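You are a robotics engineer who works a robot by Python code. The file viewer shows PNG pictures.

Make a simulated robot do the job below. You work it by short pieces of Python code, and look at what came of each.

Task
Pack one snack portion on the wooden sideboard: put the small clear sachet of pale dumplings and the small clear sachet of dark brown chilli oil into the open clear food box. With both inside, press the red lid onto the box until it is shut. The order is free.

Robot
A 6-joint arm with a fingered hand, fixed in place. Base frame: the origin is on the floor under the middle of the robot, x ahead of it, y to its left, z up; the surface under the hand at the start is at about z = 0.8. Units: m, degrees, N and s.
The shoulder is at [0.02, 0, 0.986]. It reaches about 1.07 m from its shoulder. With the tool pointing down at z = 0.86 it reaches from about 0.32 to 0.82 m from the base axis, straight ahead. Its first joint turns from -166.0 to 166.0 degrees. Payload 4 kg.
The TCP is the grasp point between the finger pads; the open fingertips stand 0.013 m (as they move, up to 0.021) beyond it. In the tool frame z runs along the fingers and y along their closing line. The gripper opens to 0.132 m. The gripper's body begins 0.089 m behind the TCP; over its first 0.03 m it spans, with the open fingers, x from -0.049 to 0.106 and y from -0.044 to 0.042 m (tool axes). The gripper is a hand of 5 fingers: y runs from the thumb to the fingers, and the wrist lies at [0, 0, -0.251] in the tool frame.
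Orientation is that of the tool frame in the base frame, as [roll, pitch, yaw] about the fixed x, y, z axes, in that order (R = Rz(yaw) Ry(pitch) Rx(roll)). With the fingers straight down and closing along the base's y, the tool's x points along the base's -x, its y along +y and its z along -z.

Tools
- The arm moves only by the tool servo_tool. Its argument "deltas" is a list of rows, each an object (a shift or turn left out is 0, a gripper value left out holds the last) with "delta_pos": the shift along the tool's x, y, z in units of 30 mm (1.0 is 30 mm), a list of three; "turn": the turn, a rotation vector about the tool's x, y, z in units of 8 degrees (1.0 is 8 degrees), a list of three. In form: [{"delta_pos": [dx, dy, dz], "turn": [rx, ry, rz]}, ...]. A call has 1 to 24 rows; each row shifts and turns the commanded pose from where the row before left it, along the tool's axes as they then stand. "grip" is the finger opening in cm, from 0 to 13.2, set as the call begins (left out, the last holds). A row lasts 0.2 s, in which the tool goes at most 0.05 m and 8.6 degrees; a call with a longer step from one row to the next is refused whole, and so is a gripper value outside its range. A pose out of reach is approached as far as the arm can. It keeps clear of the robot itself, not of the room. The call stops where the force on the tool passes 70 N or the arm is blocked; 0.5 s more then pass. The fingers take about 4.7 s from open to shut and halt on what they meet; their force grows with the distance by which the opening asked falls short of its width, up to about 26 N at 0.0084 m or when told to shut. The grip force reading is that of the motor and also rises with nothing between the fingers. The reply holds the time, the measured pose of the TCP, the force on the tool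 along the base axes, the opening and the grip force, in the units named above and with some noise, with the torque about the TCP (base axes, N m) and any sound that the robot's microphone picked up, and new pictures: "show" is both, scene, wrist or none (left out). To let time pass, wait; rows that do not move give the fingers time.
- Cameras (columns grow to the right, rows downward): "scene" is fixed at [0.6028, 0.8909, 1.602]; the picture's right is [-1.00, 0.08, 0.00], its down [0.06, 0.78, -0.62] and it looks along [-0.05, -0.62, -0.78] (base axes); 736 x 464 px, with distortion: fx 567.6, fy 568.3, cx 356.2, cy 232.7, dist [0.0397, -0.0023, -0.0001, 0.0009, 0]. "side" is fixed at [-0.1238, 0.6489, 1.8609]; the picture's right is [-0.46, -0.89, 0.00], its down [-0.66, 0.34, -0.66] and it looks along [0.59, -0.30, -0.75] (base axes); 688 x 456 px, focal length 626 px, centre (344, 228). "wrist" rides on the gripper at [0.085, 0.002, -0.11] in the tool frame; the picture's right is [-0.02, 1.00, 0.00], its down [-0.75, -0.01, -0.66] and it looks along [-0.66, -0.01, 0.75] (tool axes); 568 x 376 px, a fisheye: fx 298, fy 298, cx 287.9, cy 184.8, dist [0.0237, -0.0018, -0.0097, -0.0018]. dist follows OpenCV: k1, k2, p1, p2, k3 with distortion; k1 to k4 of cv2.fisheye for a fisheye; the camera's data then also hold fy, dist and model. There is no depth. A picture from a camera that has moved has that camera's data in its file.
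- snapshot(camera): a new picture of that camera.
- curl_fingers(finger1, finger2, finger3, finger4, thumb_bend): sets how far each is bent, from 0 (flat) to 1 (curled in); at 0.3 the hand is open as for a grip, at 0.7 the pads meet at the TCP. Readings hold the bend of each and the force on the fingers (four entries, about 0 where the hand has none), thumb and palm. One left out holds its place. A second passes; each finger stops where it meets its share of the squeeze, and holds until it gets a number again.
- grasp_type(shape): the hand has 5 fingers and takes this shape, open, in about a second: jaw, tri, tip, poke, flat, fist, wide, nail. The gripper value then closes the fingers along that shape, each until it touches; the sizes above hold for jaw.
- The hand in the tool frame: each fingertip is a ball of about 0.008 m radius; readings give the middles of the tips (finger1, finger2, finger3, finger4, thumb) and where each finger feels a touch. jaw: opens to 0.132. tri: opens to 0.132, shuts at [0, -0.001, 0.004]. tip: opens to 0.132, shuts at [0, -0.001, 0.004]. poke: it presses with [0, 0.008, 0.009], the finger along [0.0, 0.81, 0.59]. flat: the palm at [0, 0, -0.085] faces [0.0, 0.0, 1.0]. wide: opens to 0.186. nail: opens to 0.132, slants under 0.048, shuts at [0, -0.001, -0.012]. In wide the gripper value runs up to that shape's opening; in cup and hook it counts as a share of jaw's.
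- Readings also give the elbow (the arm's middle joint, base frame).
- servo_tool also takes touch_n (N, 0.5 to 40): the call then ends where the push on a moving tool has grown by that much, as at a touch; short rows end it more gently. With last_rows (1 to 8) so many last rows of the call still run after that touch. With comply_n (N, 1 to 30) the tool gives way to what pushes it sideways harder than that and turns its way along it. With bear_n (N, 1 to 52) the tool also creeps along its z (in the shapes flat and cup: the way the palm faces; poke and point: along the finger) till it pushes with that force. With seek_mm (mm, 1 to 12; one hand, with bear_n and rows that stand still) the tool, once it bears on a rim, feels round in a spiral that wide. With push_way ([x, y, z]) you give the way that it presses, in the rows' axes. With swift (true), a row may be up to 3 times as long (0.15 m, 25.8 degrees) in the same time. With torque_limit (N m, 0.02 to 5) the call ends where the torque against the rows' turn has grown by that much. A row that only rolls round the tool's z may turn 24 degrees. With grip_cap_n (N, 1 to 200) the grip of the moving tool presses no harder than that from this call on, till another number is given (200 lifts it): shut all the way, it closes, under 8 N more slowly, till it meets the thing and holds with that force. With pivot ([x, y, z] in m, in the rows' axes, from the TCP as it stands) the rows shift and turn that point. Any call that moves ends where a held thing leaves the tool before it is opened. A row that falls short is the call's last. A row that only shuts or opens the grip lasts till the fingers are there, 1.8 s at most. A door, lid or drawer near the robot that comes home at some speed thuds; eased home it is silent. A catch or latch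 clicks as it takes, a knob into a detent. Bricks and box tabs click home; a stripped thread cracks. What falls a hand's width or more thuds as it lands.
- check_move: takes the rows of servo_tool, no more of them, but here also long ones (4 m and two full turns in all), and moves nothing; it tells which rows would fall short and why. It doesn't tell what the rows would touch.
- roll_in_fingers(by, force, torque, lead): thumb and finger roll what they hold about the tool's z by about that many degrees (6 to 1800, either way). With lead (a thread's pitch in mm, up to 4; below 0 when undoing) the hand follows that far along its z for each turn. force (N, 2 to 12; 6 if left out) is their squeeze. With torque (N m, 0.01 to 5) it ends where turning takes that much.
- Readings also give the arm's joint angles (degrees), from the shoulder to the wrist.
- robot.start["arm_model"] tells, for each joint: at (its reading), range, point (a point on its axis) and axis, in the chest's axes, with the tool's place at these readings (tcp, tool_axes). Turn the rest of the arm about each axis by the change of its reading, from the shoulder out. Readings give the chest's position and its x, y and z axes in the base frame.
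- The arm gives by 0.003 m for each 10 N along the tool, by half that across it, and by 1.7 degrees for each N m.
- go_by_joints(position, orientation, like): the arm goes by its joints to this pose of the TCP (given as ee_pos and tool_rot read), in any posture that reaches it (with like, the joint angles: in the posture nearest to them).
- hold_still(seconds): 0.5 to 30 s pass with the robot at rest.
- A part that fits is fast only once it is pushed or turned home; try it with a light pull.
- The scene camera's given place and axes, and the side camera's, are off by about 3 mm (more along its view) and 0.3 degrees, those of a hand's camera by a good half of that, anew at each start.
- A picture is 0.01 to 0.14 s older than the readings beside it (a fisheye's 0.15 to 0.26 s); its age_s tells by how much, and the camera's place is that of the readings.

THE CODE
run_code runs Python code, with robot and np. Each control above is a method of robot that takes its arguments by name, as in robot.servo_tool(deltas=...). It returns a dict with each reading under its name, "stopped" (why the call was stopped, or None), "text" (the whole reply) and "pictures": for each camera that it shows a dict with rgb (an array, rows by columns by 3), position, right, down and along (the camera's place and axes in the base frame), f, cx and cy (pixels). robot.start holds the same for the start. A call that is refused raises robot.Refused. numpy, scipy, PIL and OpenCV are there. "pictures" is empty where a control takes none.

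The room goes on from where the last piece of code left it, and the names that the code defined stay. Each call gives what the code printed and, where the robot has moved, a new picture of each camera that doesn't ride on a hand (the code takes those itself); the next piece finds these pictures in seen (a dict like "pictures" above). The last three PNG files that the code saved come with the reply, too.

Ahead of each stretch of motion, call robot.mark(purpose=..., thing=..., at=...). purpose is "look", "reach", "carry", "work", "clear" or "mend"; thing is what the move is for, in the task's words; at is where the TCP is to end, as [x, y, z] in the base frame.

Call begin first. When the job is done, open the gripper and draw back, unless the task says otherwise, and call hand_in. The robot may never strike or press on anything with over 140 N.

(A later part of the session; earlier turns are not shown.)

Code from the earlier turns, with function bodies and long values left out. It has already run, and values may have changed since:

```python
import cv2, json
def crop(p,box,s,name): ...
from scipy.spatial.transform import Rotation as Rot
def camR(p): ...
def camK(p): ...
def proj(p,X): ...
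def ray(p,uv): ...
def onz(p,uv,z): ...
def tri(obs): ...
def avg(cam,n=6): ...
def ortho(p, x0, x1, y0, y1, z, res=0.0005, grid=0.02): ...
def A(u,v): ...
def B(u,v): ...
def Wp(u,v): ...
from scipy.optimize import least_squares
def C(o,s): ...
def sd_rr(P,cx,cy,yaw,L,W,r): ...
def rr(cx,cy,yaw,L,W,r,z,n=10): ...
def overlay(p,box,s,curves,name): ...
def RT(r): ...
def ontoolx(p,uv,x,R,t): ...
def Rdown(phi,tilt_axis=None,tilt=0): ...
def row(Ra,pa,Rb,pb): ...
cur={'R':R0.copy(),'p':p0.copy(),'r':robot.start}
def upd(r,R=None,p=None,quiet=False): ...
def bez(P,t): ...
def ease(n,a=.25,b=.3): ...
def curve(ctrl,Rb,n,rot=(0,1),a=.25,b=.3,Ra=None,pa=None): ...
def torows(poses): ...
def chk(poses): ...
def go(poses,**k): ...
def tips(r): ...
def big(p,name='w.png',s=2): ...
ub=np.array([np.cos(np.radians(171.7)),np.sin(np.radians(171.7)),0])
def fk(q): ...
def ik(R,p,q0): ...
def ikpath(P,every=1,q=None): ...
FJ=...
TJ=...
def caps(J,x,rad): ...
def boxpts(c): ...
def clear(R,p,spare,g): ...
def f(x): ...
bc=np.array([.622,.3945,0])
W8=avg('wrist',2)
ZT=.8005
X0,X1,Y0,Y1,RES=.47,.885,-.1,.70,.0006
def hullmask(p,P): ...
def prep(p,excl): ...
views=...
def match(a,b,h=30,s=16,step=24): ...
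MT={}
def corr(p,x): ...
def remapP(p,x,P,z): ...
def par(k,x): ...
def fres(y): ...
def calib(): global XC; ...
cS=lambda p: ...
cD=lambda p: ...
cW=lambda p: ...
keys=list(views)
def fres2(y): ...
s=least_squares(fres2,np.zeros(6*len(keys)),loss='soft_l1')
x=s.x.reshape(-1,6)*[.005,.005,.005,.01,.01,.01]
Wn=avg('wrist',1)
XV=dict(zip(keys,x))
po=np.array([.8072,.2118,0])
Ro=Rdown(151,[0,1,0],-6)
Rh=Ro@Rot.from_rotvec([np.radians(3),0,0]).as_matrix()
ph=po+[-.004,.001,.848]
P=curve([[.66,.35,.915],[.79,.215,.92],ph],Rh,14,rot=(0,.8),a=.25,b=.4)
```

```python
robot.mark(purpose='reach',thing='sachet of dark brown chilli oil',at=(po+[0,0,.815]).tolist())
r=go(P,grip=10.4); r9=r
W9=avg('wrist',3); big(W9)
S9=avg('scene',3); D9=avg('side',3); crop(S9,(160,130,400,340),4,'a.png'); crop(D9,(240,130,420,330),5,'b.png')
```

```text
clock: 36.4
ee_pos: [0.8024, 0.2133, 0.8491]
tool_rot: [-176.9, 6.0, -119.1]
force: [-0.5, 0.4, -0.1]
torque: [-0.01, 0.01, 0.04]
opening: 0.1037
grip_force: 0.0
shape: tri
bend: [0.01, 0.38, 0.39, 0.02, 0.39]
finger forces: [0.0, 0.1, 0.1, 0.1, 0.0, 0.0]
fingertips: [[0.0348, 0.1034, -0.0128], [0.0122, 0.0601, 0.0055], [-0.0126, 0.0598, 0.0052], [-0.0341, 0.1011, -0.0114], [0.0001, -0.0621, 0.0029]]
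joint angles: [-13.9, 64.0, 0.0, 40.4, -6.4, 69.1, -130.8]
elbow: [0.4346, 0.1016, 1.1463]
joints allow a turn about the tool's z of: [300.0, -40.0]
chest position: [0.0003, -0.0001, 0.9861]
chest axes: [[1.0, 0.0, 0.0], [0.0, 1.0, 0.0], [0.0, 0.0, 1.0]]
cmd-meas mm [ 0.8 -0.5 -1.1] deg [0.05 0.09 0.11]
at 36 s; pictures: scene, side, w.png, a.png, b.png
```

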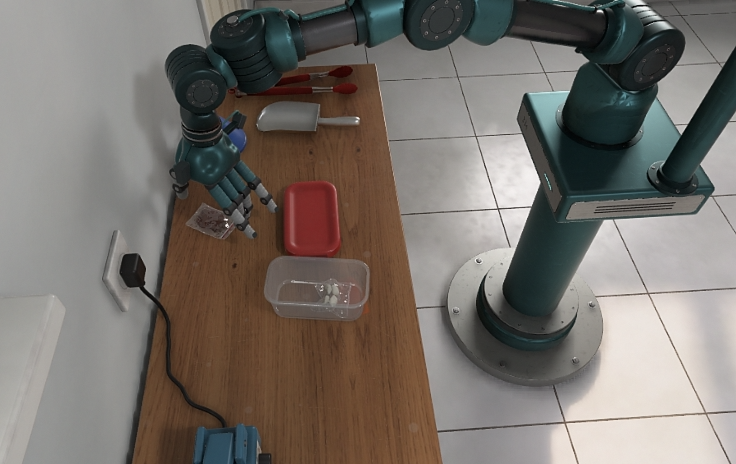

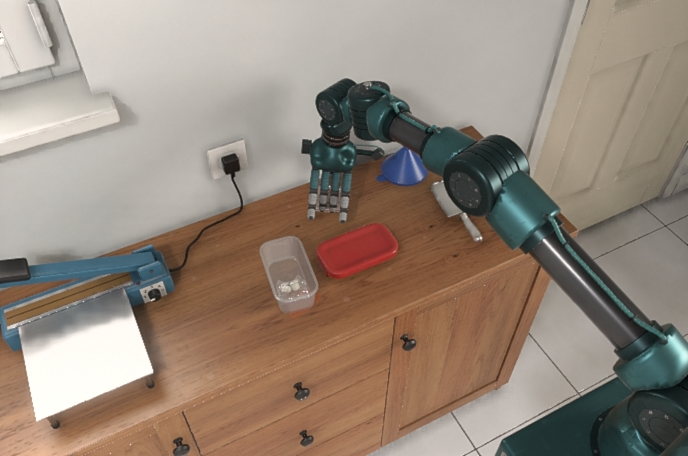

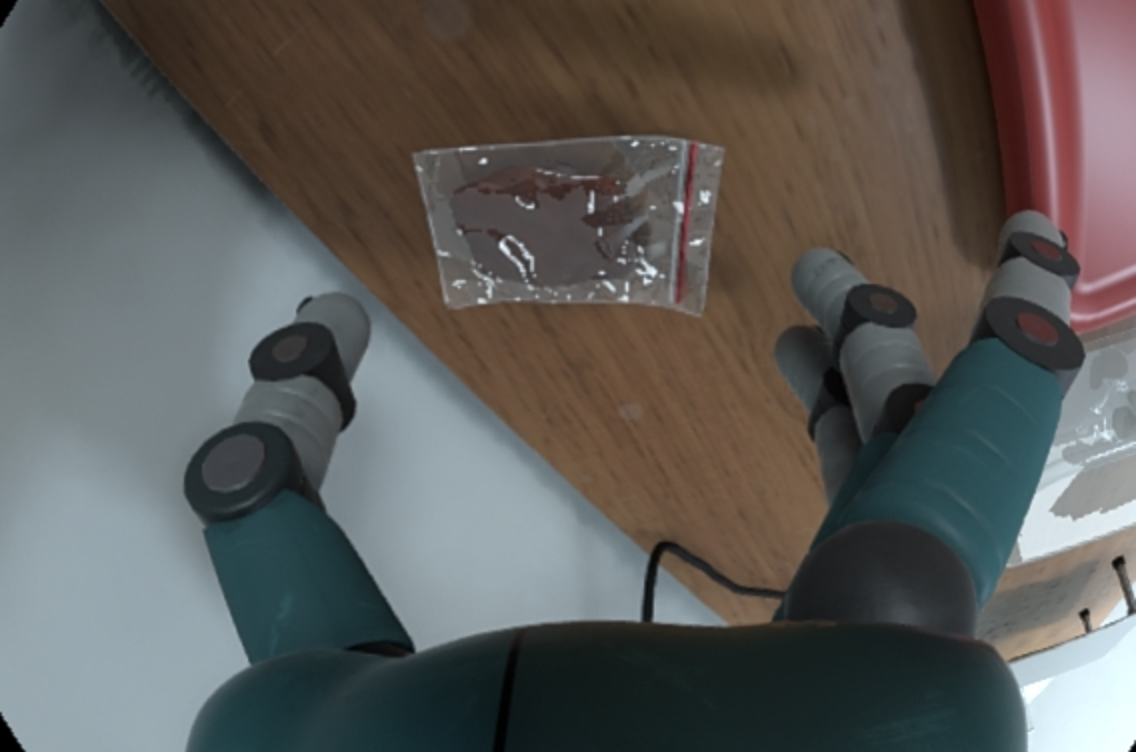

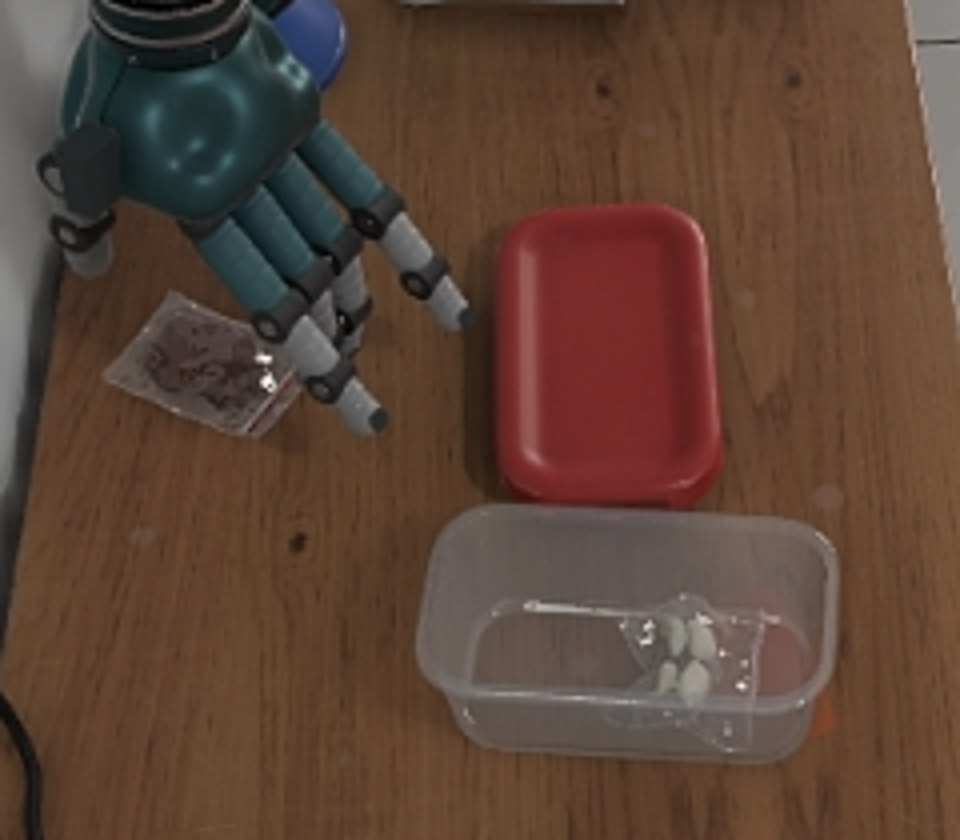

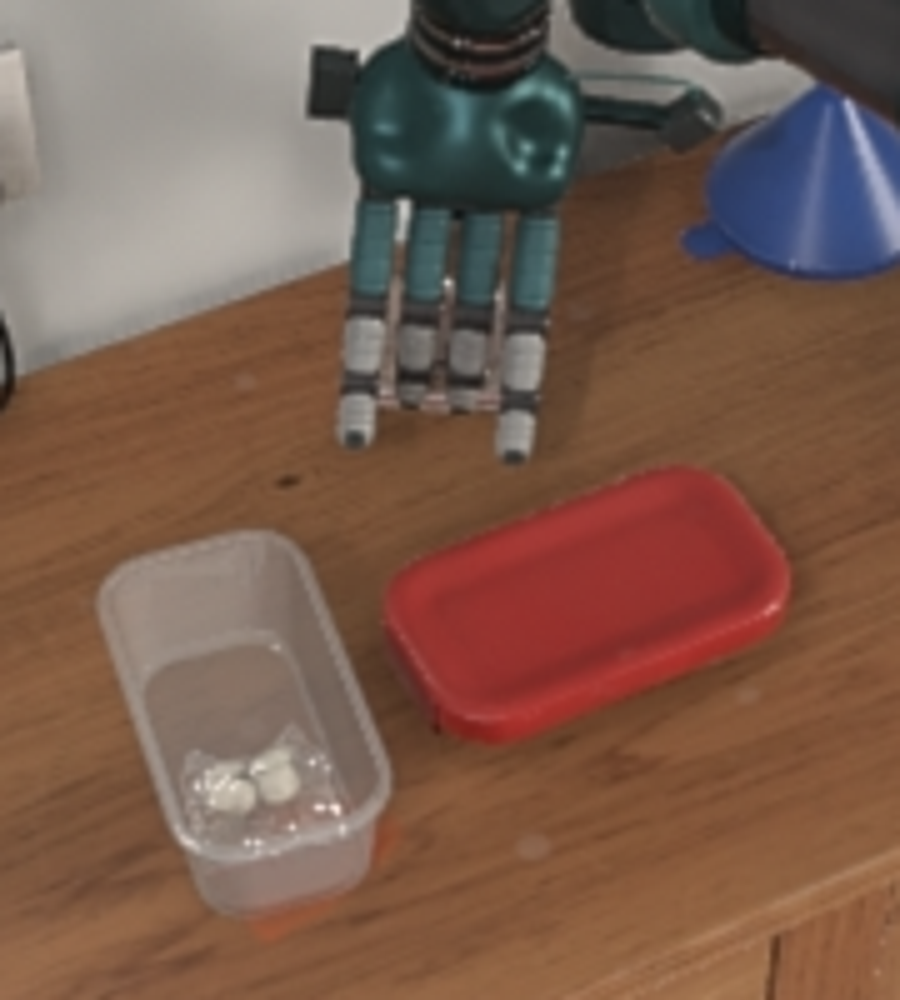

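```python
oc=np.array([onz(W9,Wp(*q),.805) for q in [(414,153),(724,147),(702,317),(448,307)]]); print(oc.round(4),oc.mean(0))
d=(oc[1]+oc[2]-oc[0]-oc[3]); print(np.degrees(np.arctan2(d[1],d[0])))
a4=C((160,130),4); b5=C((240,130),5)
Dc=lambda p:corr(p,XV['D'])
for n,a,b,w in [('ball near -y',(702,641),(280,783),(585,195)),('ball near +y',(694,681),(236,797),(580,250))]:
    print(n,tri([(S9,a4(*a)),(Dc(D9),b5(*b)),(corr(W8,XV['W8']),Wp(*w))]))
crop(S9,(295,260,375,325),12,'a.png'); crop(D9,(260,255,330,320),12,'b.png'); crop(W8,(220,40,360,160),7,'w.png')
```

```text
[[0.829  0.1672 0.805 ]
 [0.7557 0.2064 0.805 ]
 [0.7846 0.2596 0.805 ]
 [0.8561 0.2167 0.805 ]] [0.80636413 0.21247776 0.805     ]
150.45281196508785
ball near -y (array([0.59896687, 0.38805772, 0.82577375]), [array([-0.1, -0.2]), array([-0.2,  0.1]), array([ 0.2, -0.3])])
ball near +y (array([0.60284595, 0.40698982, 0.82525054]), [array([0.1, 0.1]), array([-0.6, -0.5]), array([ 1.3, -1.9])])
at 36 s; pictures: a.png, b.png, w.png
```

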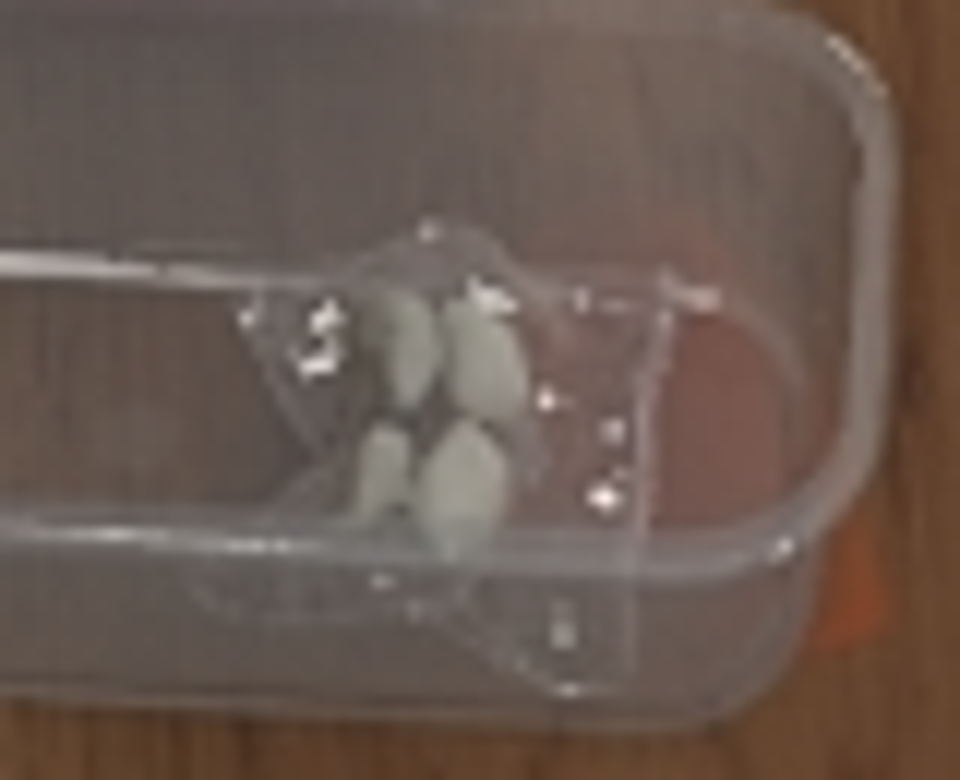

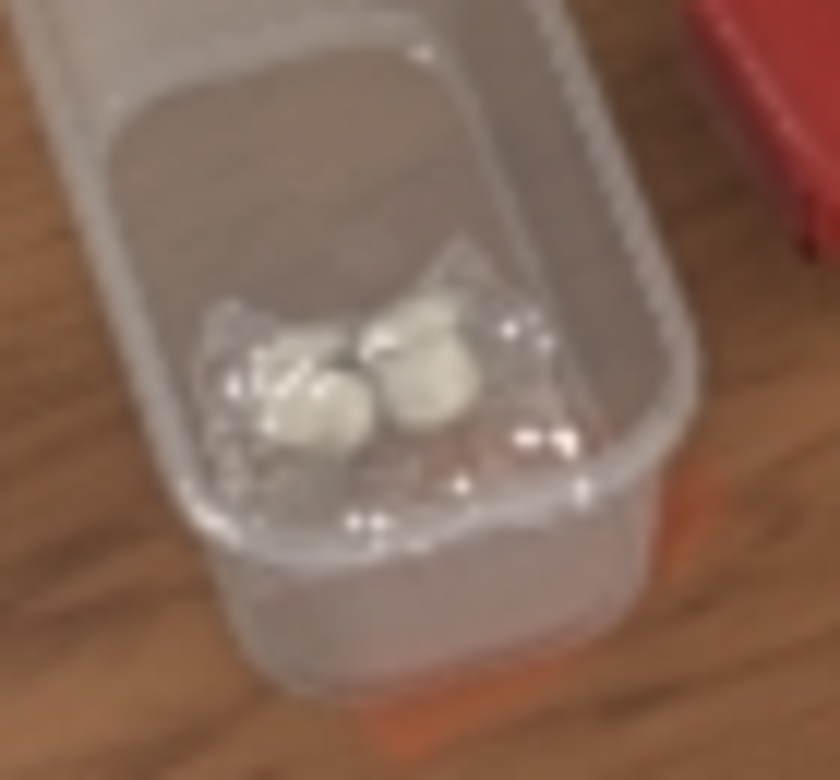

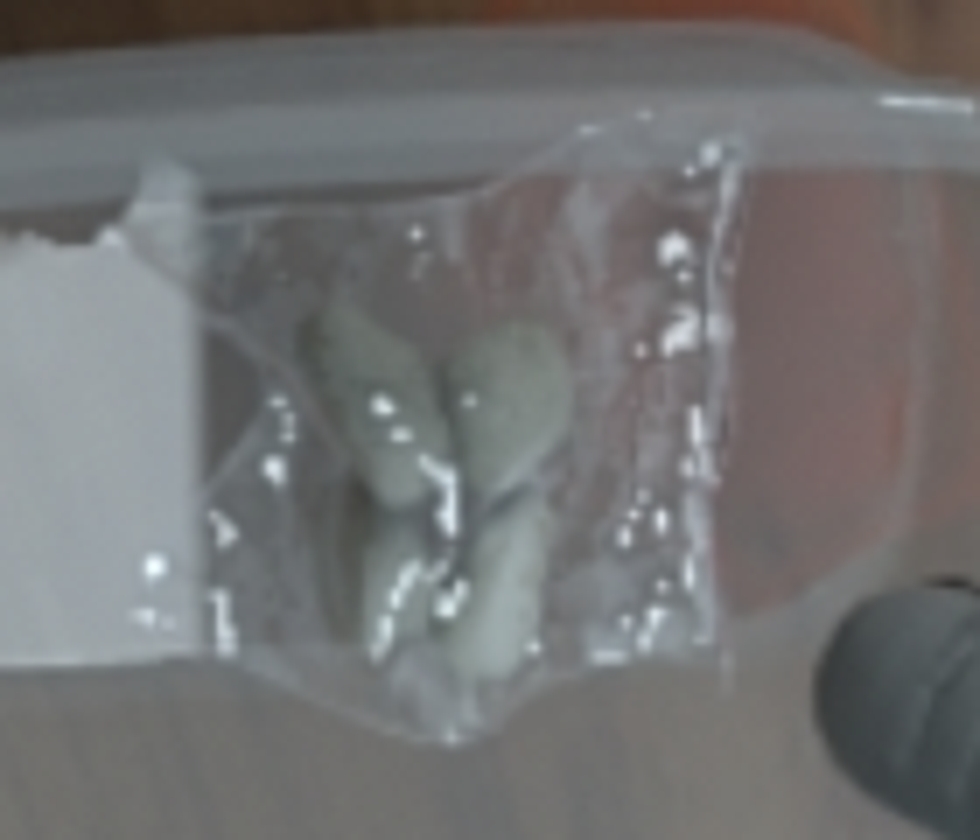

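```python
po=np.array([.8055,.2122,0]); Ro=Rdown(150.7,[0,1,0],-6)
P=curve([po+[0,0,.835],po+[0,0,.822]],Ro,5,a=.3,b=.3); ikpath(P)
if chk(P):
    go(P)
    r=go(curve([po+[0,0,.8105]],Ro,6,a=0,b=0),touch_n=2.5)
W10=avg('wrist',3); big(W10); print(tips(r).round(4)); r10=r
```

```text
0 [0.804 0.213 0.846] [ -14.   65.    0.   39.   -7.   70. -130.] 0.0
1 [0.805 0.212 0.839] [ -13.   66.    0.   37.  -10.   71. -128.] 0.0
2 [0.805 0.212 0.831] [ -13.   68.    0.   35.  -12.   72. -126.] 0.0
3 [0.805 0.212 0.824] [ -12.   69.    0.   33.  -15.   73. -124.] 0.0
4 [0.806 0.212 0.822] [ -12.   70.    0.   32.  -16.   73. -123.] 0.0
5 max step 0.007129520199177211 0.8137072384257035
every row is in reach
fingertips at the last pose, as now bent (base frame): [[0.697, 0.231, 0.832], [0.747, 0.231, 0.815], [0.759, 0.252, 0.819], [0.733, 0.291, 0.837], [0.859, 0.182, 0.82]]
clock: 37.8
ee_pos: [0.803, 0.2122, 0.8246]
tool_rot: [-179.9, 5.8, -119.6]
force: [-0.6, 0.8, 0.9]
torque: [-0.02, -0.02, 0.02]
opening: 0.1037
grip_force: 0.0
shape: tri
bend: [0.01, 0.38, 0.39, 0.02, 0.39]
finger forces: [0.1, 0.0, 0.0, 0.0, 0.0, 0.1]
fingertips: [[0.0348, 0.1034, -0.0128], [0.0122, 0.0601, 0.0055], [-0.0126, 0.0598, 0.0052], [-0.0341, 0.1011, -0.0114], [0.0001, -0.0621, 0.0029]]
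joint angles: [-12.3, 69.0, 0.0, 33.6, -14.7, 72.9, -124.0]
elbow: [0.448, 0.0912, 1.1129]
joints allow a turn about the tool's z of: [290.0, -50.0]
chest position: [0.0003, -0.0001, 0.9861]
chest axes: [[1.0, 0.0, 0.0], [0.0, 1.0, 0.0], [0.0, 0.0, 1.0]]
cmd-meas mm [ 2.5  0.  -2.6] deg [ 0.22 -0.01  0.31]
clock: 39.6
ee_pos: [0.8048, 0.2127, 0.8148]
tool_rot: [180.0, 5.7, -119.4]
force: [0.8, 0.8, 0.1]
torque: [0.0, 0.04, 0.01]
opening: 0.1037
grip_force: 0.1
shape: tri
bend: [0.01, 0.38, 0.39, 0.02, 0.39]
finger forces: [0.0, 0.5, 0.1, 0.0, 0.0, 0.1]
fingertips: [[0.0348, 0.1034, -0.0128], [0.0114, 0.06, 0.0053], [-0.0126, 0.0598, 0.0052], [-0.0341, 0.1011, -0.0114], [0.0001, -0.0621, 0.0029]]
touch: [-, [0.0159, 0.0653, 0.0141], -, -, -]
joint angles: [-12.3, 69.6, 0.0, 33.6, -14.6, 72.5, -124.2]
elbow: [0.4505, 0.0958, 1.1086]
joints allow a turn about the tool's z of: [290.0, -50.0]
chest position: [0.0003, -0.0001, 0.9861]
chest axes: [[1.0, 0.0, 0.0], [0.0, 1.0, 0.0], [0.0, 0.0, 1.0]]
stopped in row 6: the force on the tool changed by as much as was asked; the commanded pose now lies on the row's line, as far along as the tool got
cmd-meas mm [0. 0. 0.] deg [0. 0. 0.]
[[0.6971 0.2322 0.8241]
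 [0.7472 0.2327 0.8084]
 [0.7591 0.2534 0.8109]
 [0.7328 0.2909 0.8295]
 [0.859  0.1824 0.8119]]
at 40 s; pictures: scene, side, w.png
```

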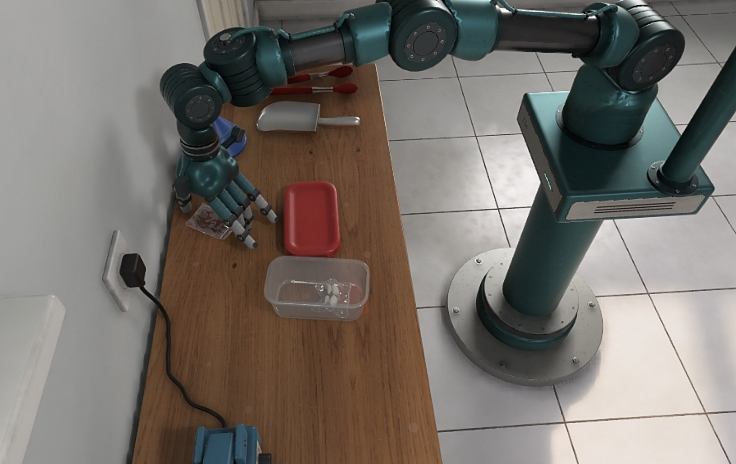

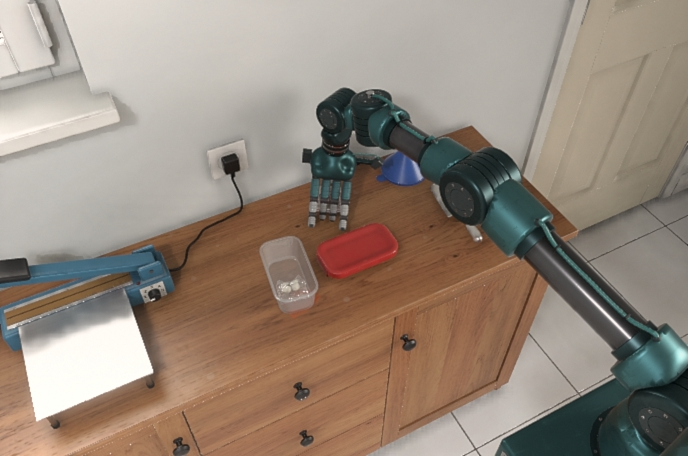

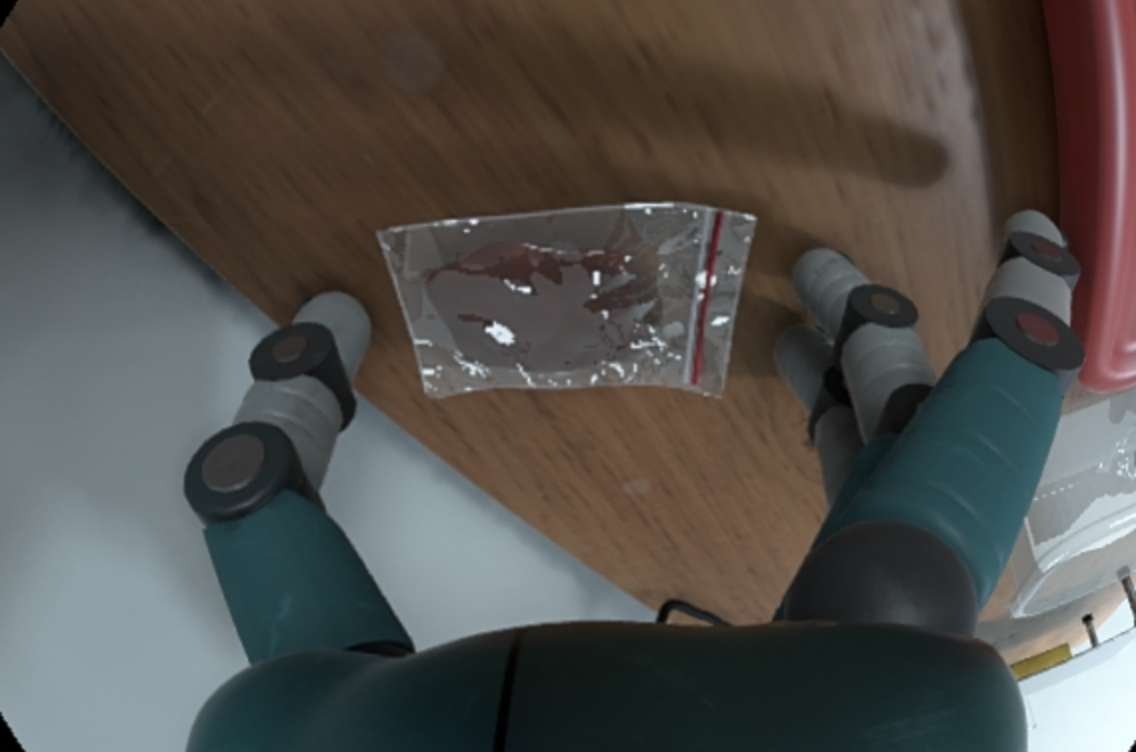

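```python
r=go([(cur['R'],cur['p'])]*2,grip=0,grip_cap_n=7)
W11=avg('wrist',1); big(W11); print(tips(r).round(4))
crop(avg('scene',1),(160,130,320,270),6,'a.png')
```

```text
clock: 45.4
ee_pos: [0.8049, 0.2119, 0.8164]
tool_rot: [-179.7, 6.0, -119.5]
force: [1.0, -1.3, 3.2]
mean force: [-0.22, -0.15, 2.27]
torque: [-0.06, -0.07, 0.02]
opening: 0.0024
grip_force: 6.9
shape: tri
bend: [0.12, 0.74, 0.74, 0.12, 0.64]
finger forces: [0.0, 0.0, 0.0, 0.0, 0.0, 0.0]
fingertips: [[0.0345, 0.0913, -0.0038], [0.012, -0.0015, 0.0054], [-0.0119, -0.0029, 0.0037], [-0.0345, 0.0909, -0.0035], [0.0001, -0.0204, 0.0031]]
joint angles: [-12.4, 69.3, 0.0, 33.9, -13.8, 72.2, -124.8]
elbow: [0.449, 0.0964, 1.1099]
joints allow a turn about the tool's z of: [290.0, -50.0]
chest position: [0.0003, -0.0001, 0.9861]
chest axes: [[1.0, 0.0, 0.0], [0.0, 1.0, 0.0], [0.0, 0.0, 1.0]]
cmd-meas mm [-0.1  0.8 -1.6] deg [-0.11  0.41  0.13]
[[0.7084 0.2267 0.8161]
 [0.8006 0.2013 0.8098]
 [0.8135 0.2211 0.814 ]
 [0.7425 0.2863 0.823 ]
 [0.8228 0.202  0.8134]]
at 46 s; pictures: scene, side, w.png, a.png
```

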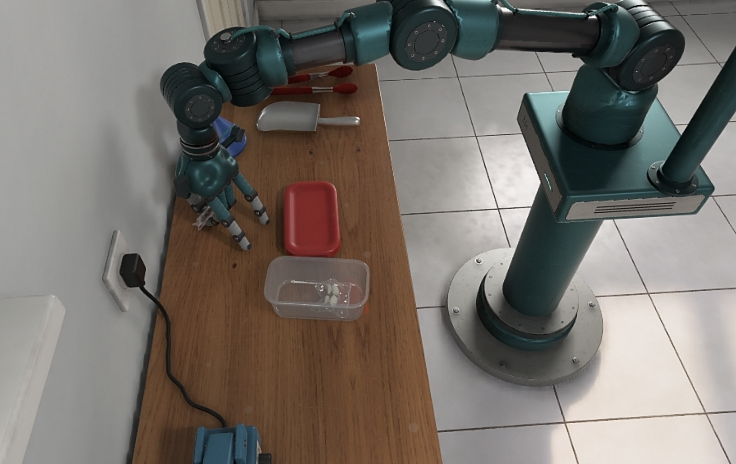

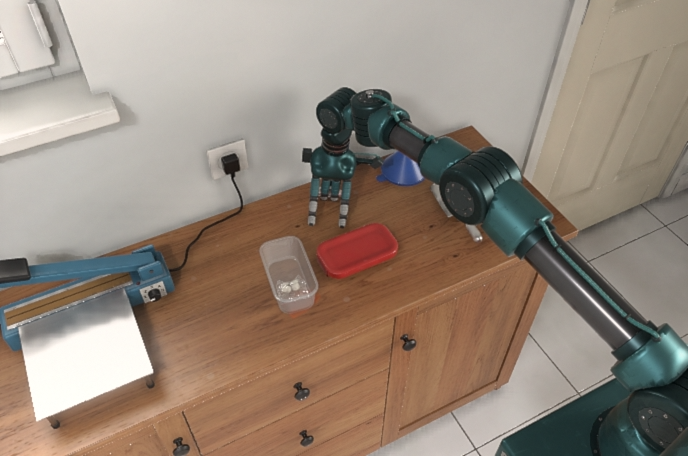

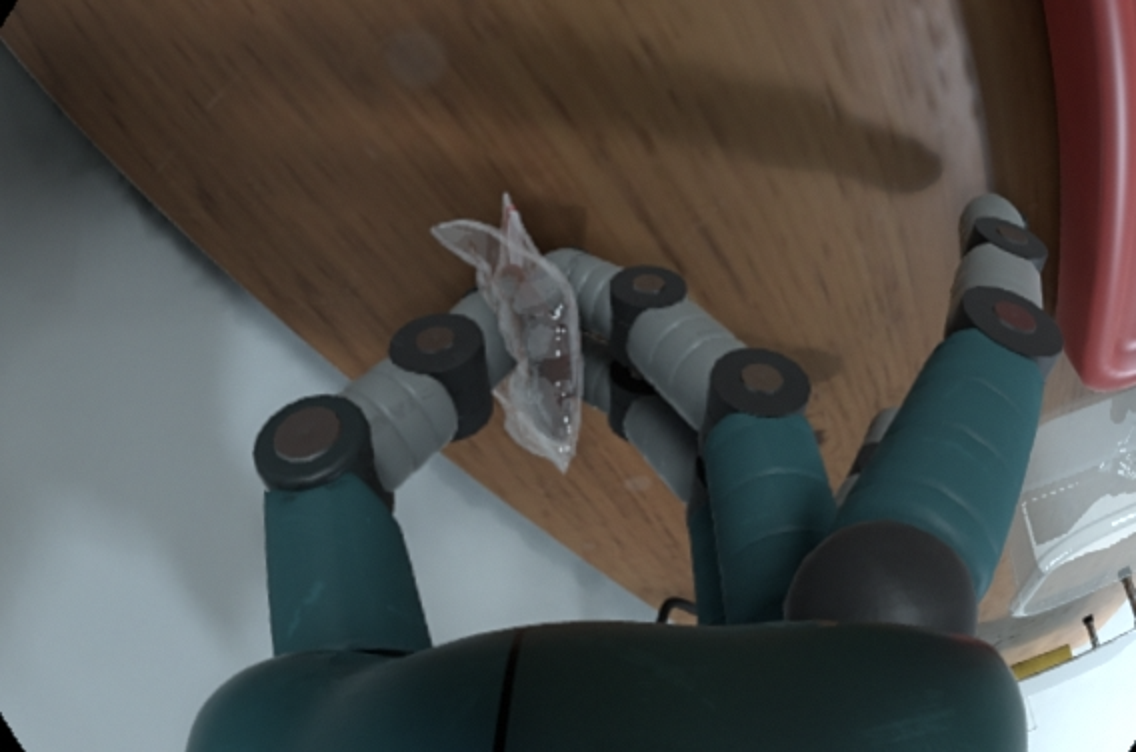

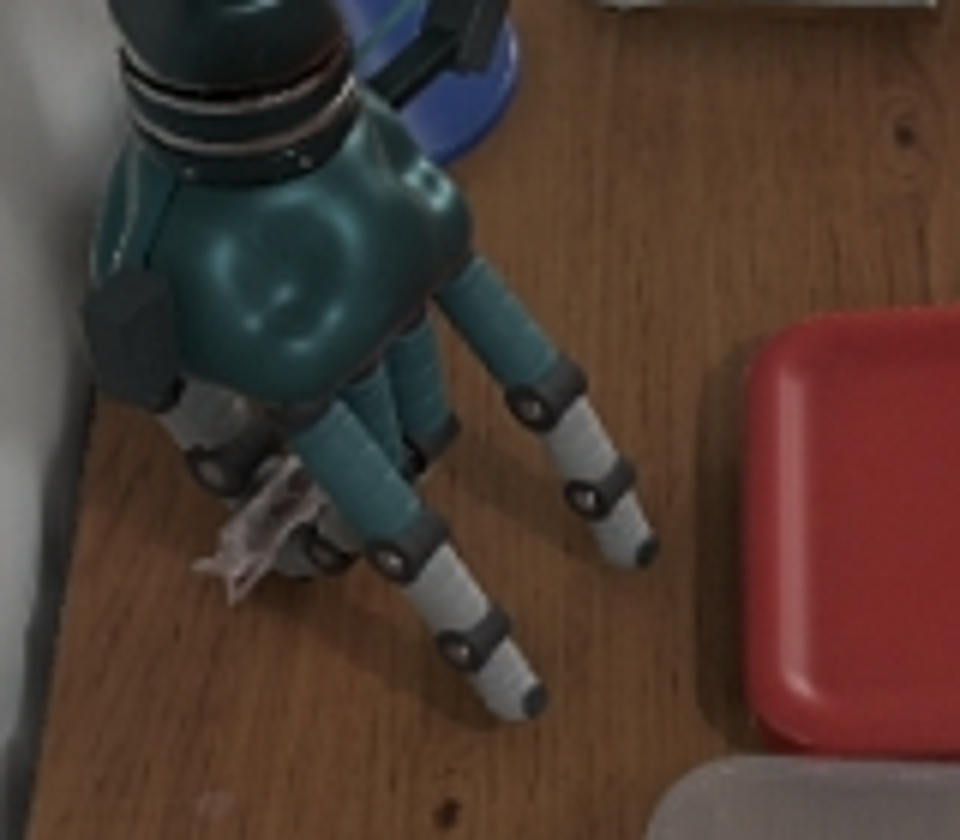

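```python
TJ['shut']=[(-.028,-.09),(-.051,-.044),(-.032,-.015),(-.02,.003)]
TJ['o4']=[(-.028,-.09),(-.055,-.047),(-.042,-.017),(-.032,.003)]
FJ['o4']=[(.027,-.093),(.047,-.05),(.039,-.02),(.03,.005)]
for t in (-4,-8,-11):
  for off in (-.005,-.012,-.02):
    R=Rdown(171.7,[1,0,0],t)
    print(t,off,[(z,clear(R,bc+ub*off+[0,0,z],'flat','shut'),clear(R,bc+ub*off+[0,0,z],'flat','o4')[1:]) for z in (.855,.85,.845,.84)])
```

```text
-4 -0.005 [(0.855, [13, 19, 22], [19, 17]), (0.85, [10, 18, 19], [19, 15]), (0.845, [6, 18, 16], [18, 12]), (0.84, [2, 17, 13], [17, 10])]
-4 -0.012 [(0.855, [9, 19, 17], [19, 11]), (0.85, [5, 18, 14], [19, 8]), (0.845, [1, 18, 10], [18, 6]), (0.84, [-2, 17, 7], [17, 3])]
-4 -0.02 [(0.855, [5, 19, 11], [19, 4]), (0.85, [1, 18, 7], [19, 2]), (0.845, [-3, 18, 4], [18, -1]), (0.84, [-7, 17, 1], [17, -3])]
-8 -0.005 [(0.855, [18, 19, 19], [20, 14]), (0.85, [14, 18, 15], [19, 11]), (0.845, [10, 18, 12], [18, 8]), (0.84, [6, 17, 8], [18, 6])]
-8 -0.012 [(0.855, [14, 19, 13], [20, 8]), (0.85, [10, 18, 10], [19, 5]), (0.845, [6, 18, 7], [18, 3]), (0.84, [2, 17, 3], [18, 0])]
-8 -0.02 [(0.855, [12, 19, 8], [20, 2]), (0.85, [7, 18, 4], [19, -1]), (0.845, [2, 18, 1], [18, -4]), (0.84, [-3, 17, -3], [18, -7])]
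-11 -0.005 [(0.855, [21, 19, 16], [20, 11]), (0.85, [17, 18, 12], [19, 9]), (0.845, [13, 18, 8], [19, 5]), (0.84, [9, 17, 5], [18, 2])]
-11 -0.012 [(0.855, [18, 19, 11], [20, 6]), (0.85, [13, 18, 7], [19, 3]), (0.845, [9, 18, 3], [19, 0]), (0.84, [5, 17, 0], [18, -3])]
-11 -0.02 [(0.855, [16, 19, 5], [20, 0]), (0.85, [12, 18, 2], [19, -3]), (0.845, [7, 18, -2], [19, -6]), (0.84, [2, 17, -6], [18, -10])]
at 46 s; pictures: none, as the robot has not moved
```

```python
Rb=Rdown(171.7,[1,0,0],-7)
pt=bc+ub*(-.011)+[0,0,.849]; pb=pt+[0,0,.037]
robot.mark(purpose='carry',thing='sachet of dark brown chilli oil',at=pt.tolist())
P=curve([[.795,.215,.93],[.66,.36,.945],pb],Rb,19,rot=(.3,1),a=.35,b=.3)
P=[(R@Rot.from_rotvec([np.radians(4)*np.sin(np.pi*min(1,s/.6)),0,0]).as_matrix(),p) for (R,p),s in zip(P,ease(19,.35,.3))]
ikpath(P,2); cl=[min(clear(R,p,'relax','shut')) for R,p in P]; print(cl)
if chk(P) and min(cl)>12:
    r=go(P); r12=r
    W12=avg('wrist',2); big(W12)
    crop(avg('scene',2),(230,170,430,350),5,'a.png')
```

```text
0 [0.805 0.213 0.817] [ -12.   70.    0.   33.  -14.   73. -125.] 0.0
2 [0.803 0.214 0.831] [ -13.   67.    0.   36.  -11.   72. -127.] 0.0
4 [0.794 0.221 0.857] [ -15.   63.    0.   42.   -6.   69. -130.] 0.0
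6 [0.772 0.242 0.888] [ -17.   58.    0.   48.   -3.   67. -131.] 0.0
8 [0.742 0.273 0.909] [ -19.   56.    0.   49.   -6.   71. -130.] 0.0
10 [0.71  0.308 0.919] [ -21.   56.    0.   46.  -19.   77. -121.] 0.0
12 [0.677 0.343 0.918] [ -24.   56.    0.   48.  -20.   78. -120.] 0.0
14 [0.65  0.373 0.907] [ -27.   56.    0.   49.  -21.   78. -121.] 0.0
16 [0.636 0.389 0.892] [ -28.   56.    0.   50.  -20.   78. -123.] 0.0
18 [0.633 0.393 0.886] [ -29.   57.    0.   50.  -20.   78. -123.] 0.0
[94, 91, 87, 80, 70, 58, 45, 36, 37, 45, 54, 46, 43, 37, 32, 29, 27, 23, 22]
19 max step 0.024073089848293747 3.4639845548715673
every row is in reach
fingertips at the last pose, as now bent (base frame): [[0.547, 0.369, 0.894], [0.632, 0.38, 0.881], [0.636, 0.403, 0.882], [0.551, 0.439, 0.898], [0.652, 0.389, 0.881]]
clock: 50.1
ee_pos: [0.6324, 0.392, 0.8864]
tool_rot: [173.3, 0.2, -98.2]
force: [0.8, 0.6, -0.4]
torque: [0.0, 0.0, 0.0]
opening: 0.0022
grip_force: 7.2
shape: tri
bend: [0.26, 0.74, 0.74, 0.27, 0.64]
finger forces: [0.0, 0.1, 0.1, 0.1, 0.1, 0.0]
fingertips: [[0.0347, 0.078, 0.0039], [0.0121, -0.0017, 0.0042], [-0.0119, -0.0029, 0.0037], [-0.0348, 0.0786, 0.0032], [0.0005, -0.0193, 0.0038]]
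joint angles: [-29.0, 56.1, 0.0, 51.7, -18.7, 76.7, -124.7]
elbow: [0.3701, 0.1952, 1.2069]
joints allow a turn about the tool's z of: [290.0, -50.0]
chest position: [0.0003, -0.0001, 0.9861]
chest axes: [[1.0, 0.0, 0.0], [0.0, 1.0, 0.0], [0.0, 0.0, 1.0]]
cmd-meas mm [ 0.5  0.9 -0.4] deg [-0.15  0.33 -0.1 ]
at 50 s; pictures: scene, side, w.png, a.png
```

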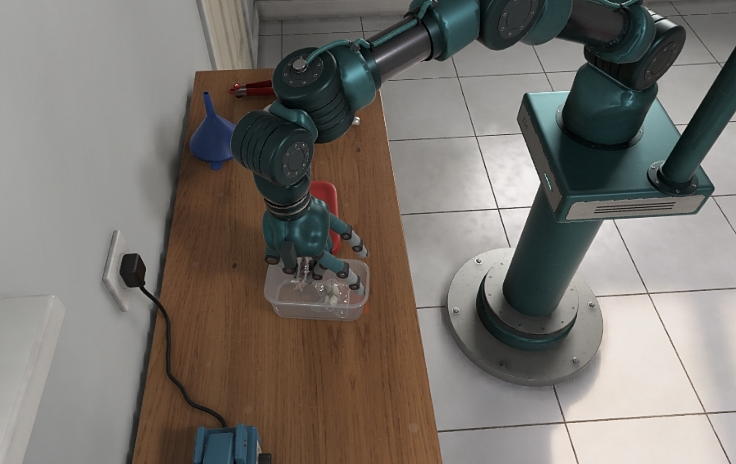

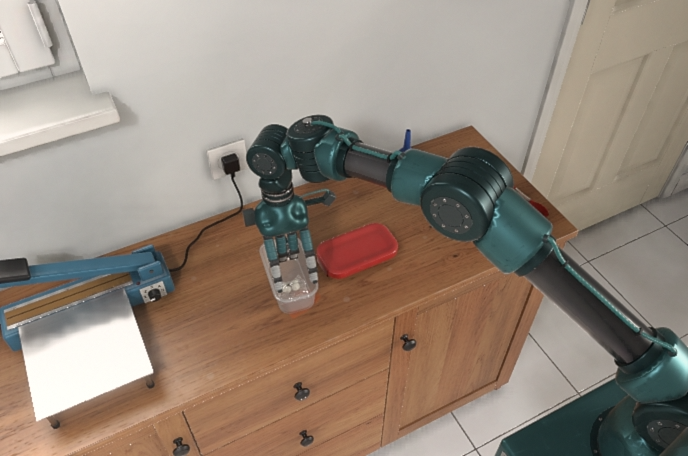

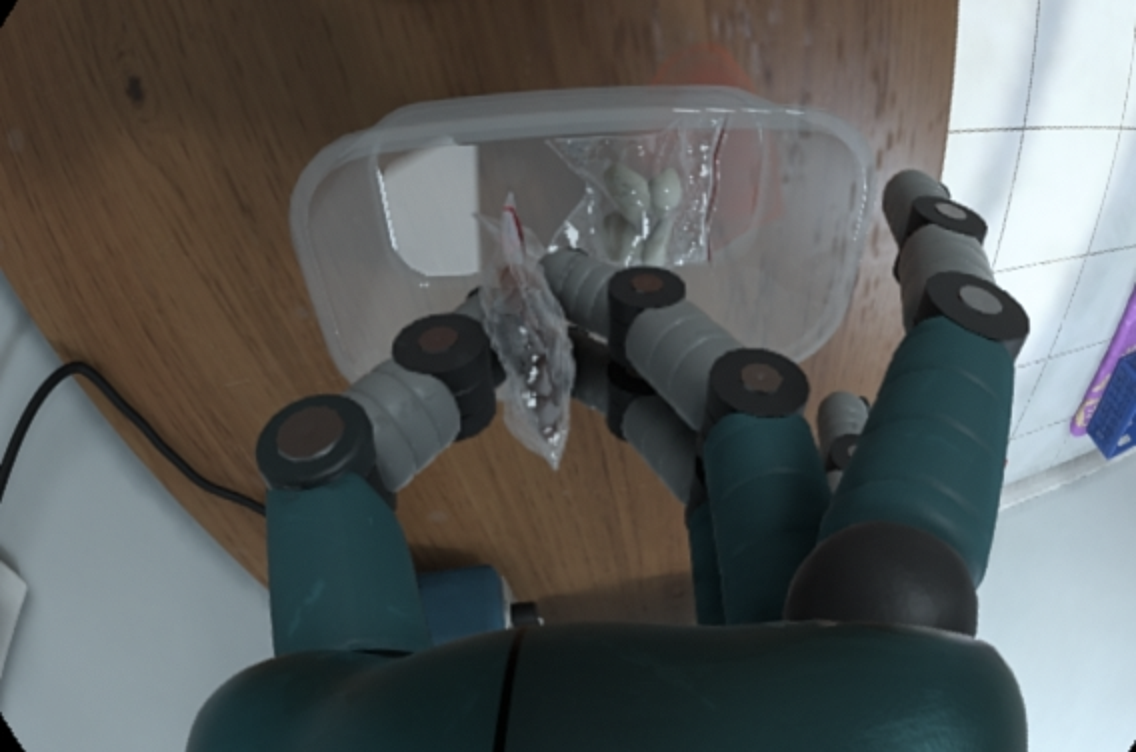

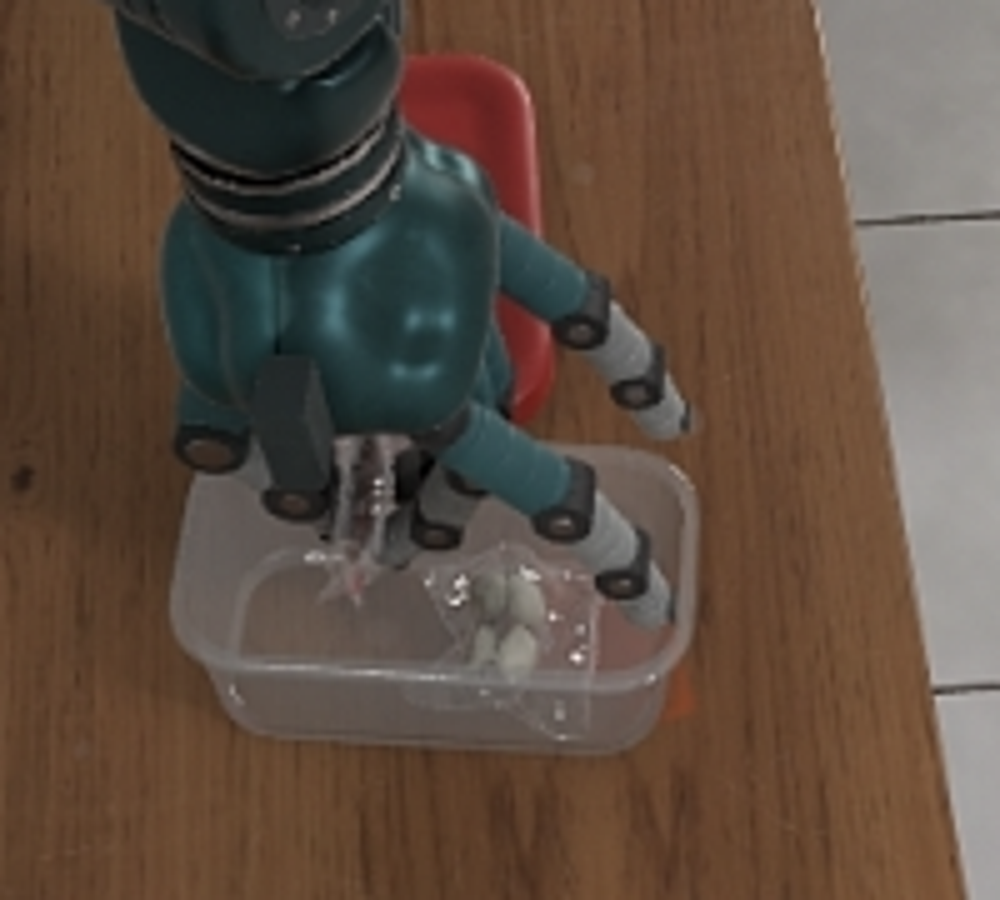

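```python
pt=bc+ub*(-.011)+[0,0,.8495]
r=robot.curl_fingers(finger1=0,finger4=0); upd(r,quiet=True); print(r['bend'])
r=go(curve([pt],Rb,8,a=.2,b=.4),touch_n=3)
W13=avg('wrist',1); big(W13,'b.png')
if not r['stopped']:
    robot.mark(purpose='clear',thing='sachet of dark brown chilli oil',at=(pt+[0,0,.04]).tolist())
    r=robot.curl_fingers(finger2=.55,finger3=.55,thumb_bend=.57); upd(r,quiet=True); print(r['bend'])
    r=robot.hold_still(seconds=1.0); upd(r)
W14=avg('wrist',1); big(W14)
crop(avg('scene',1),(230,170,430,350),5,'a.png')
```

```text
[0.1, 0.74, 0.74, 0.11, 0.64]
clock: 53.7
ee_pos: [0.6331, 0.3924, 0.8493]
tool_rot: [173.3, 0.2, -98.2]
force: [-0.1, -0.4, -1.1]
torque: [-0.02, 0.02, 0.0]
opening: 0.1135
grip_force: 0.0
shape: fingers
bend: [0.0, 0.74, 0.74, 0.03, 0.64]
finger forces: [0.0, 0.0, 0.1, 0.0, 0.2, 0.0]
fingertips: [[0.0357, 0.104, -0.0136], [0.0121, -0.0017, 0.0042], [-0.0119, -0.0029, 0.0037], [-0.0345, 0.1011, -0.0115], [0.0005, -0.0193, 0.0038]]
joint angles: [-29.5, 57.6, 0.0, 54.5, -14.4, 72.5, -128.6]
elbow: [0.3721, 0.2015, 1.1937]
joints allow a turn about the tool's z of: [300.0, -40.0]
chest position: [0.0003, -0.0001, 0.9861]
chest axes: [[1.0, 0.0, 0.0], [0.0, 1.0, 0.0], [0.0, 0.0, 1.0]]
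cmd-meas mm [-0.2  0.5  0.2] deg [-0.15  0.33 -0.1 ]
[0.0, 0.71, 0.71, 0.03, 0.56]
clock: 56.3
ee_pos: [0.6332, 0.3924, 0.8496]
tool_rot: [173.3, 0.3, -98.2]
force: [-0.3, 0.3, 0.0]
mean force: [0.28, 0.15, -0.08]
torque: [0.01, 0.01, -0.07]
opening: 0.1273
grip_force: 0.1
shape: fingers
bend: [0.0, 0.69, 0.69, 0.03, 0.56]
finger forces: [0.1, 0.1, 0.0, 0.1, 0.1, 0.1]
fingertips: [[0.0357, 0.104, -0.0136], [0.0127, 0.0106, 0.0054], [-0.0119, 0.0113, 0.0043], [-0.0345, 0.1011, -0.0115], [-0.0004, -0.0331, 0.0027]]
joint angles: [-29.5, 57.6, 0.0, 54.5, -14.4, 72.5, -128.7]
elbow: [0.3721, 0.2015, 1.1937]
chest position: [0.0003, -0.0001, 0.9861]
chest axes: [[1.0, 0.0, 0.0], [0.0, 1.0, 0.0], [0.0, 0.0, 1.0]]
cmd-meas mm [-0.3  0.5 -0.1] deg [-0.25  0.34 -0.1 ]
at 56 s; pictures: scene, side, b.png, w.png, a.png
```

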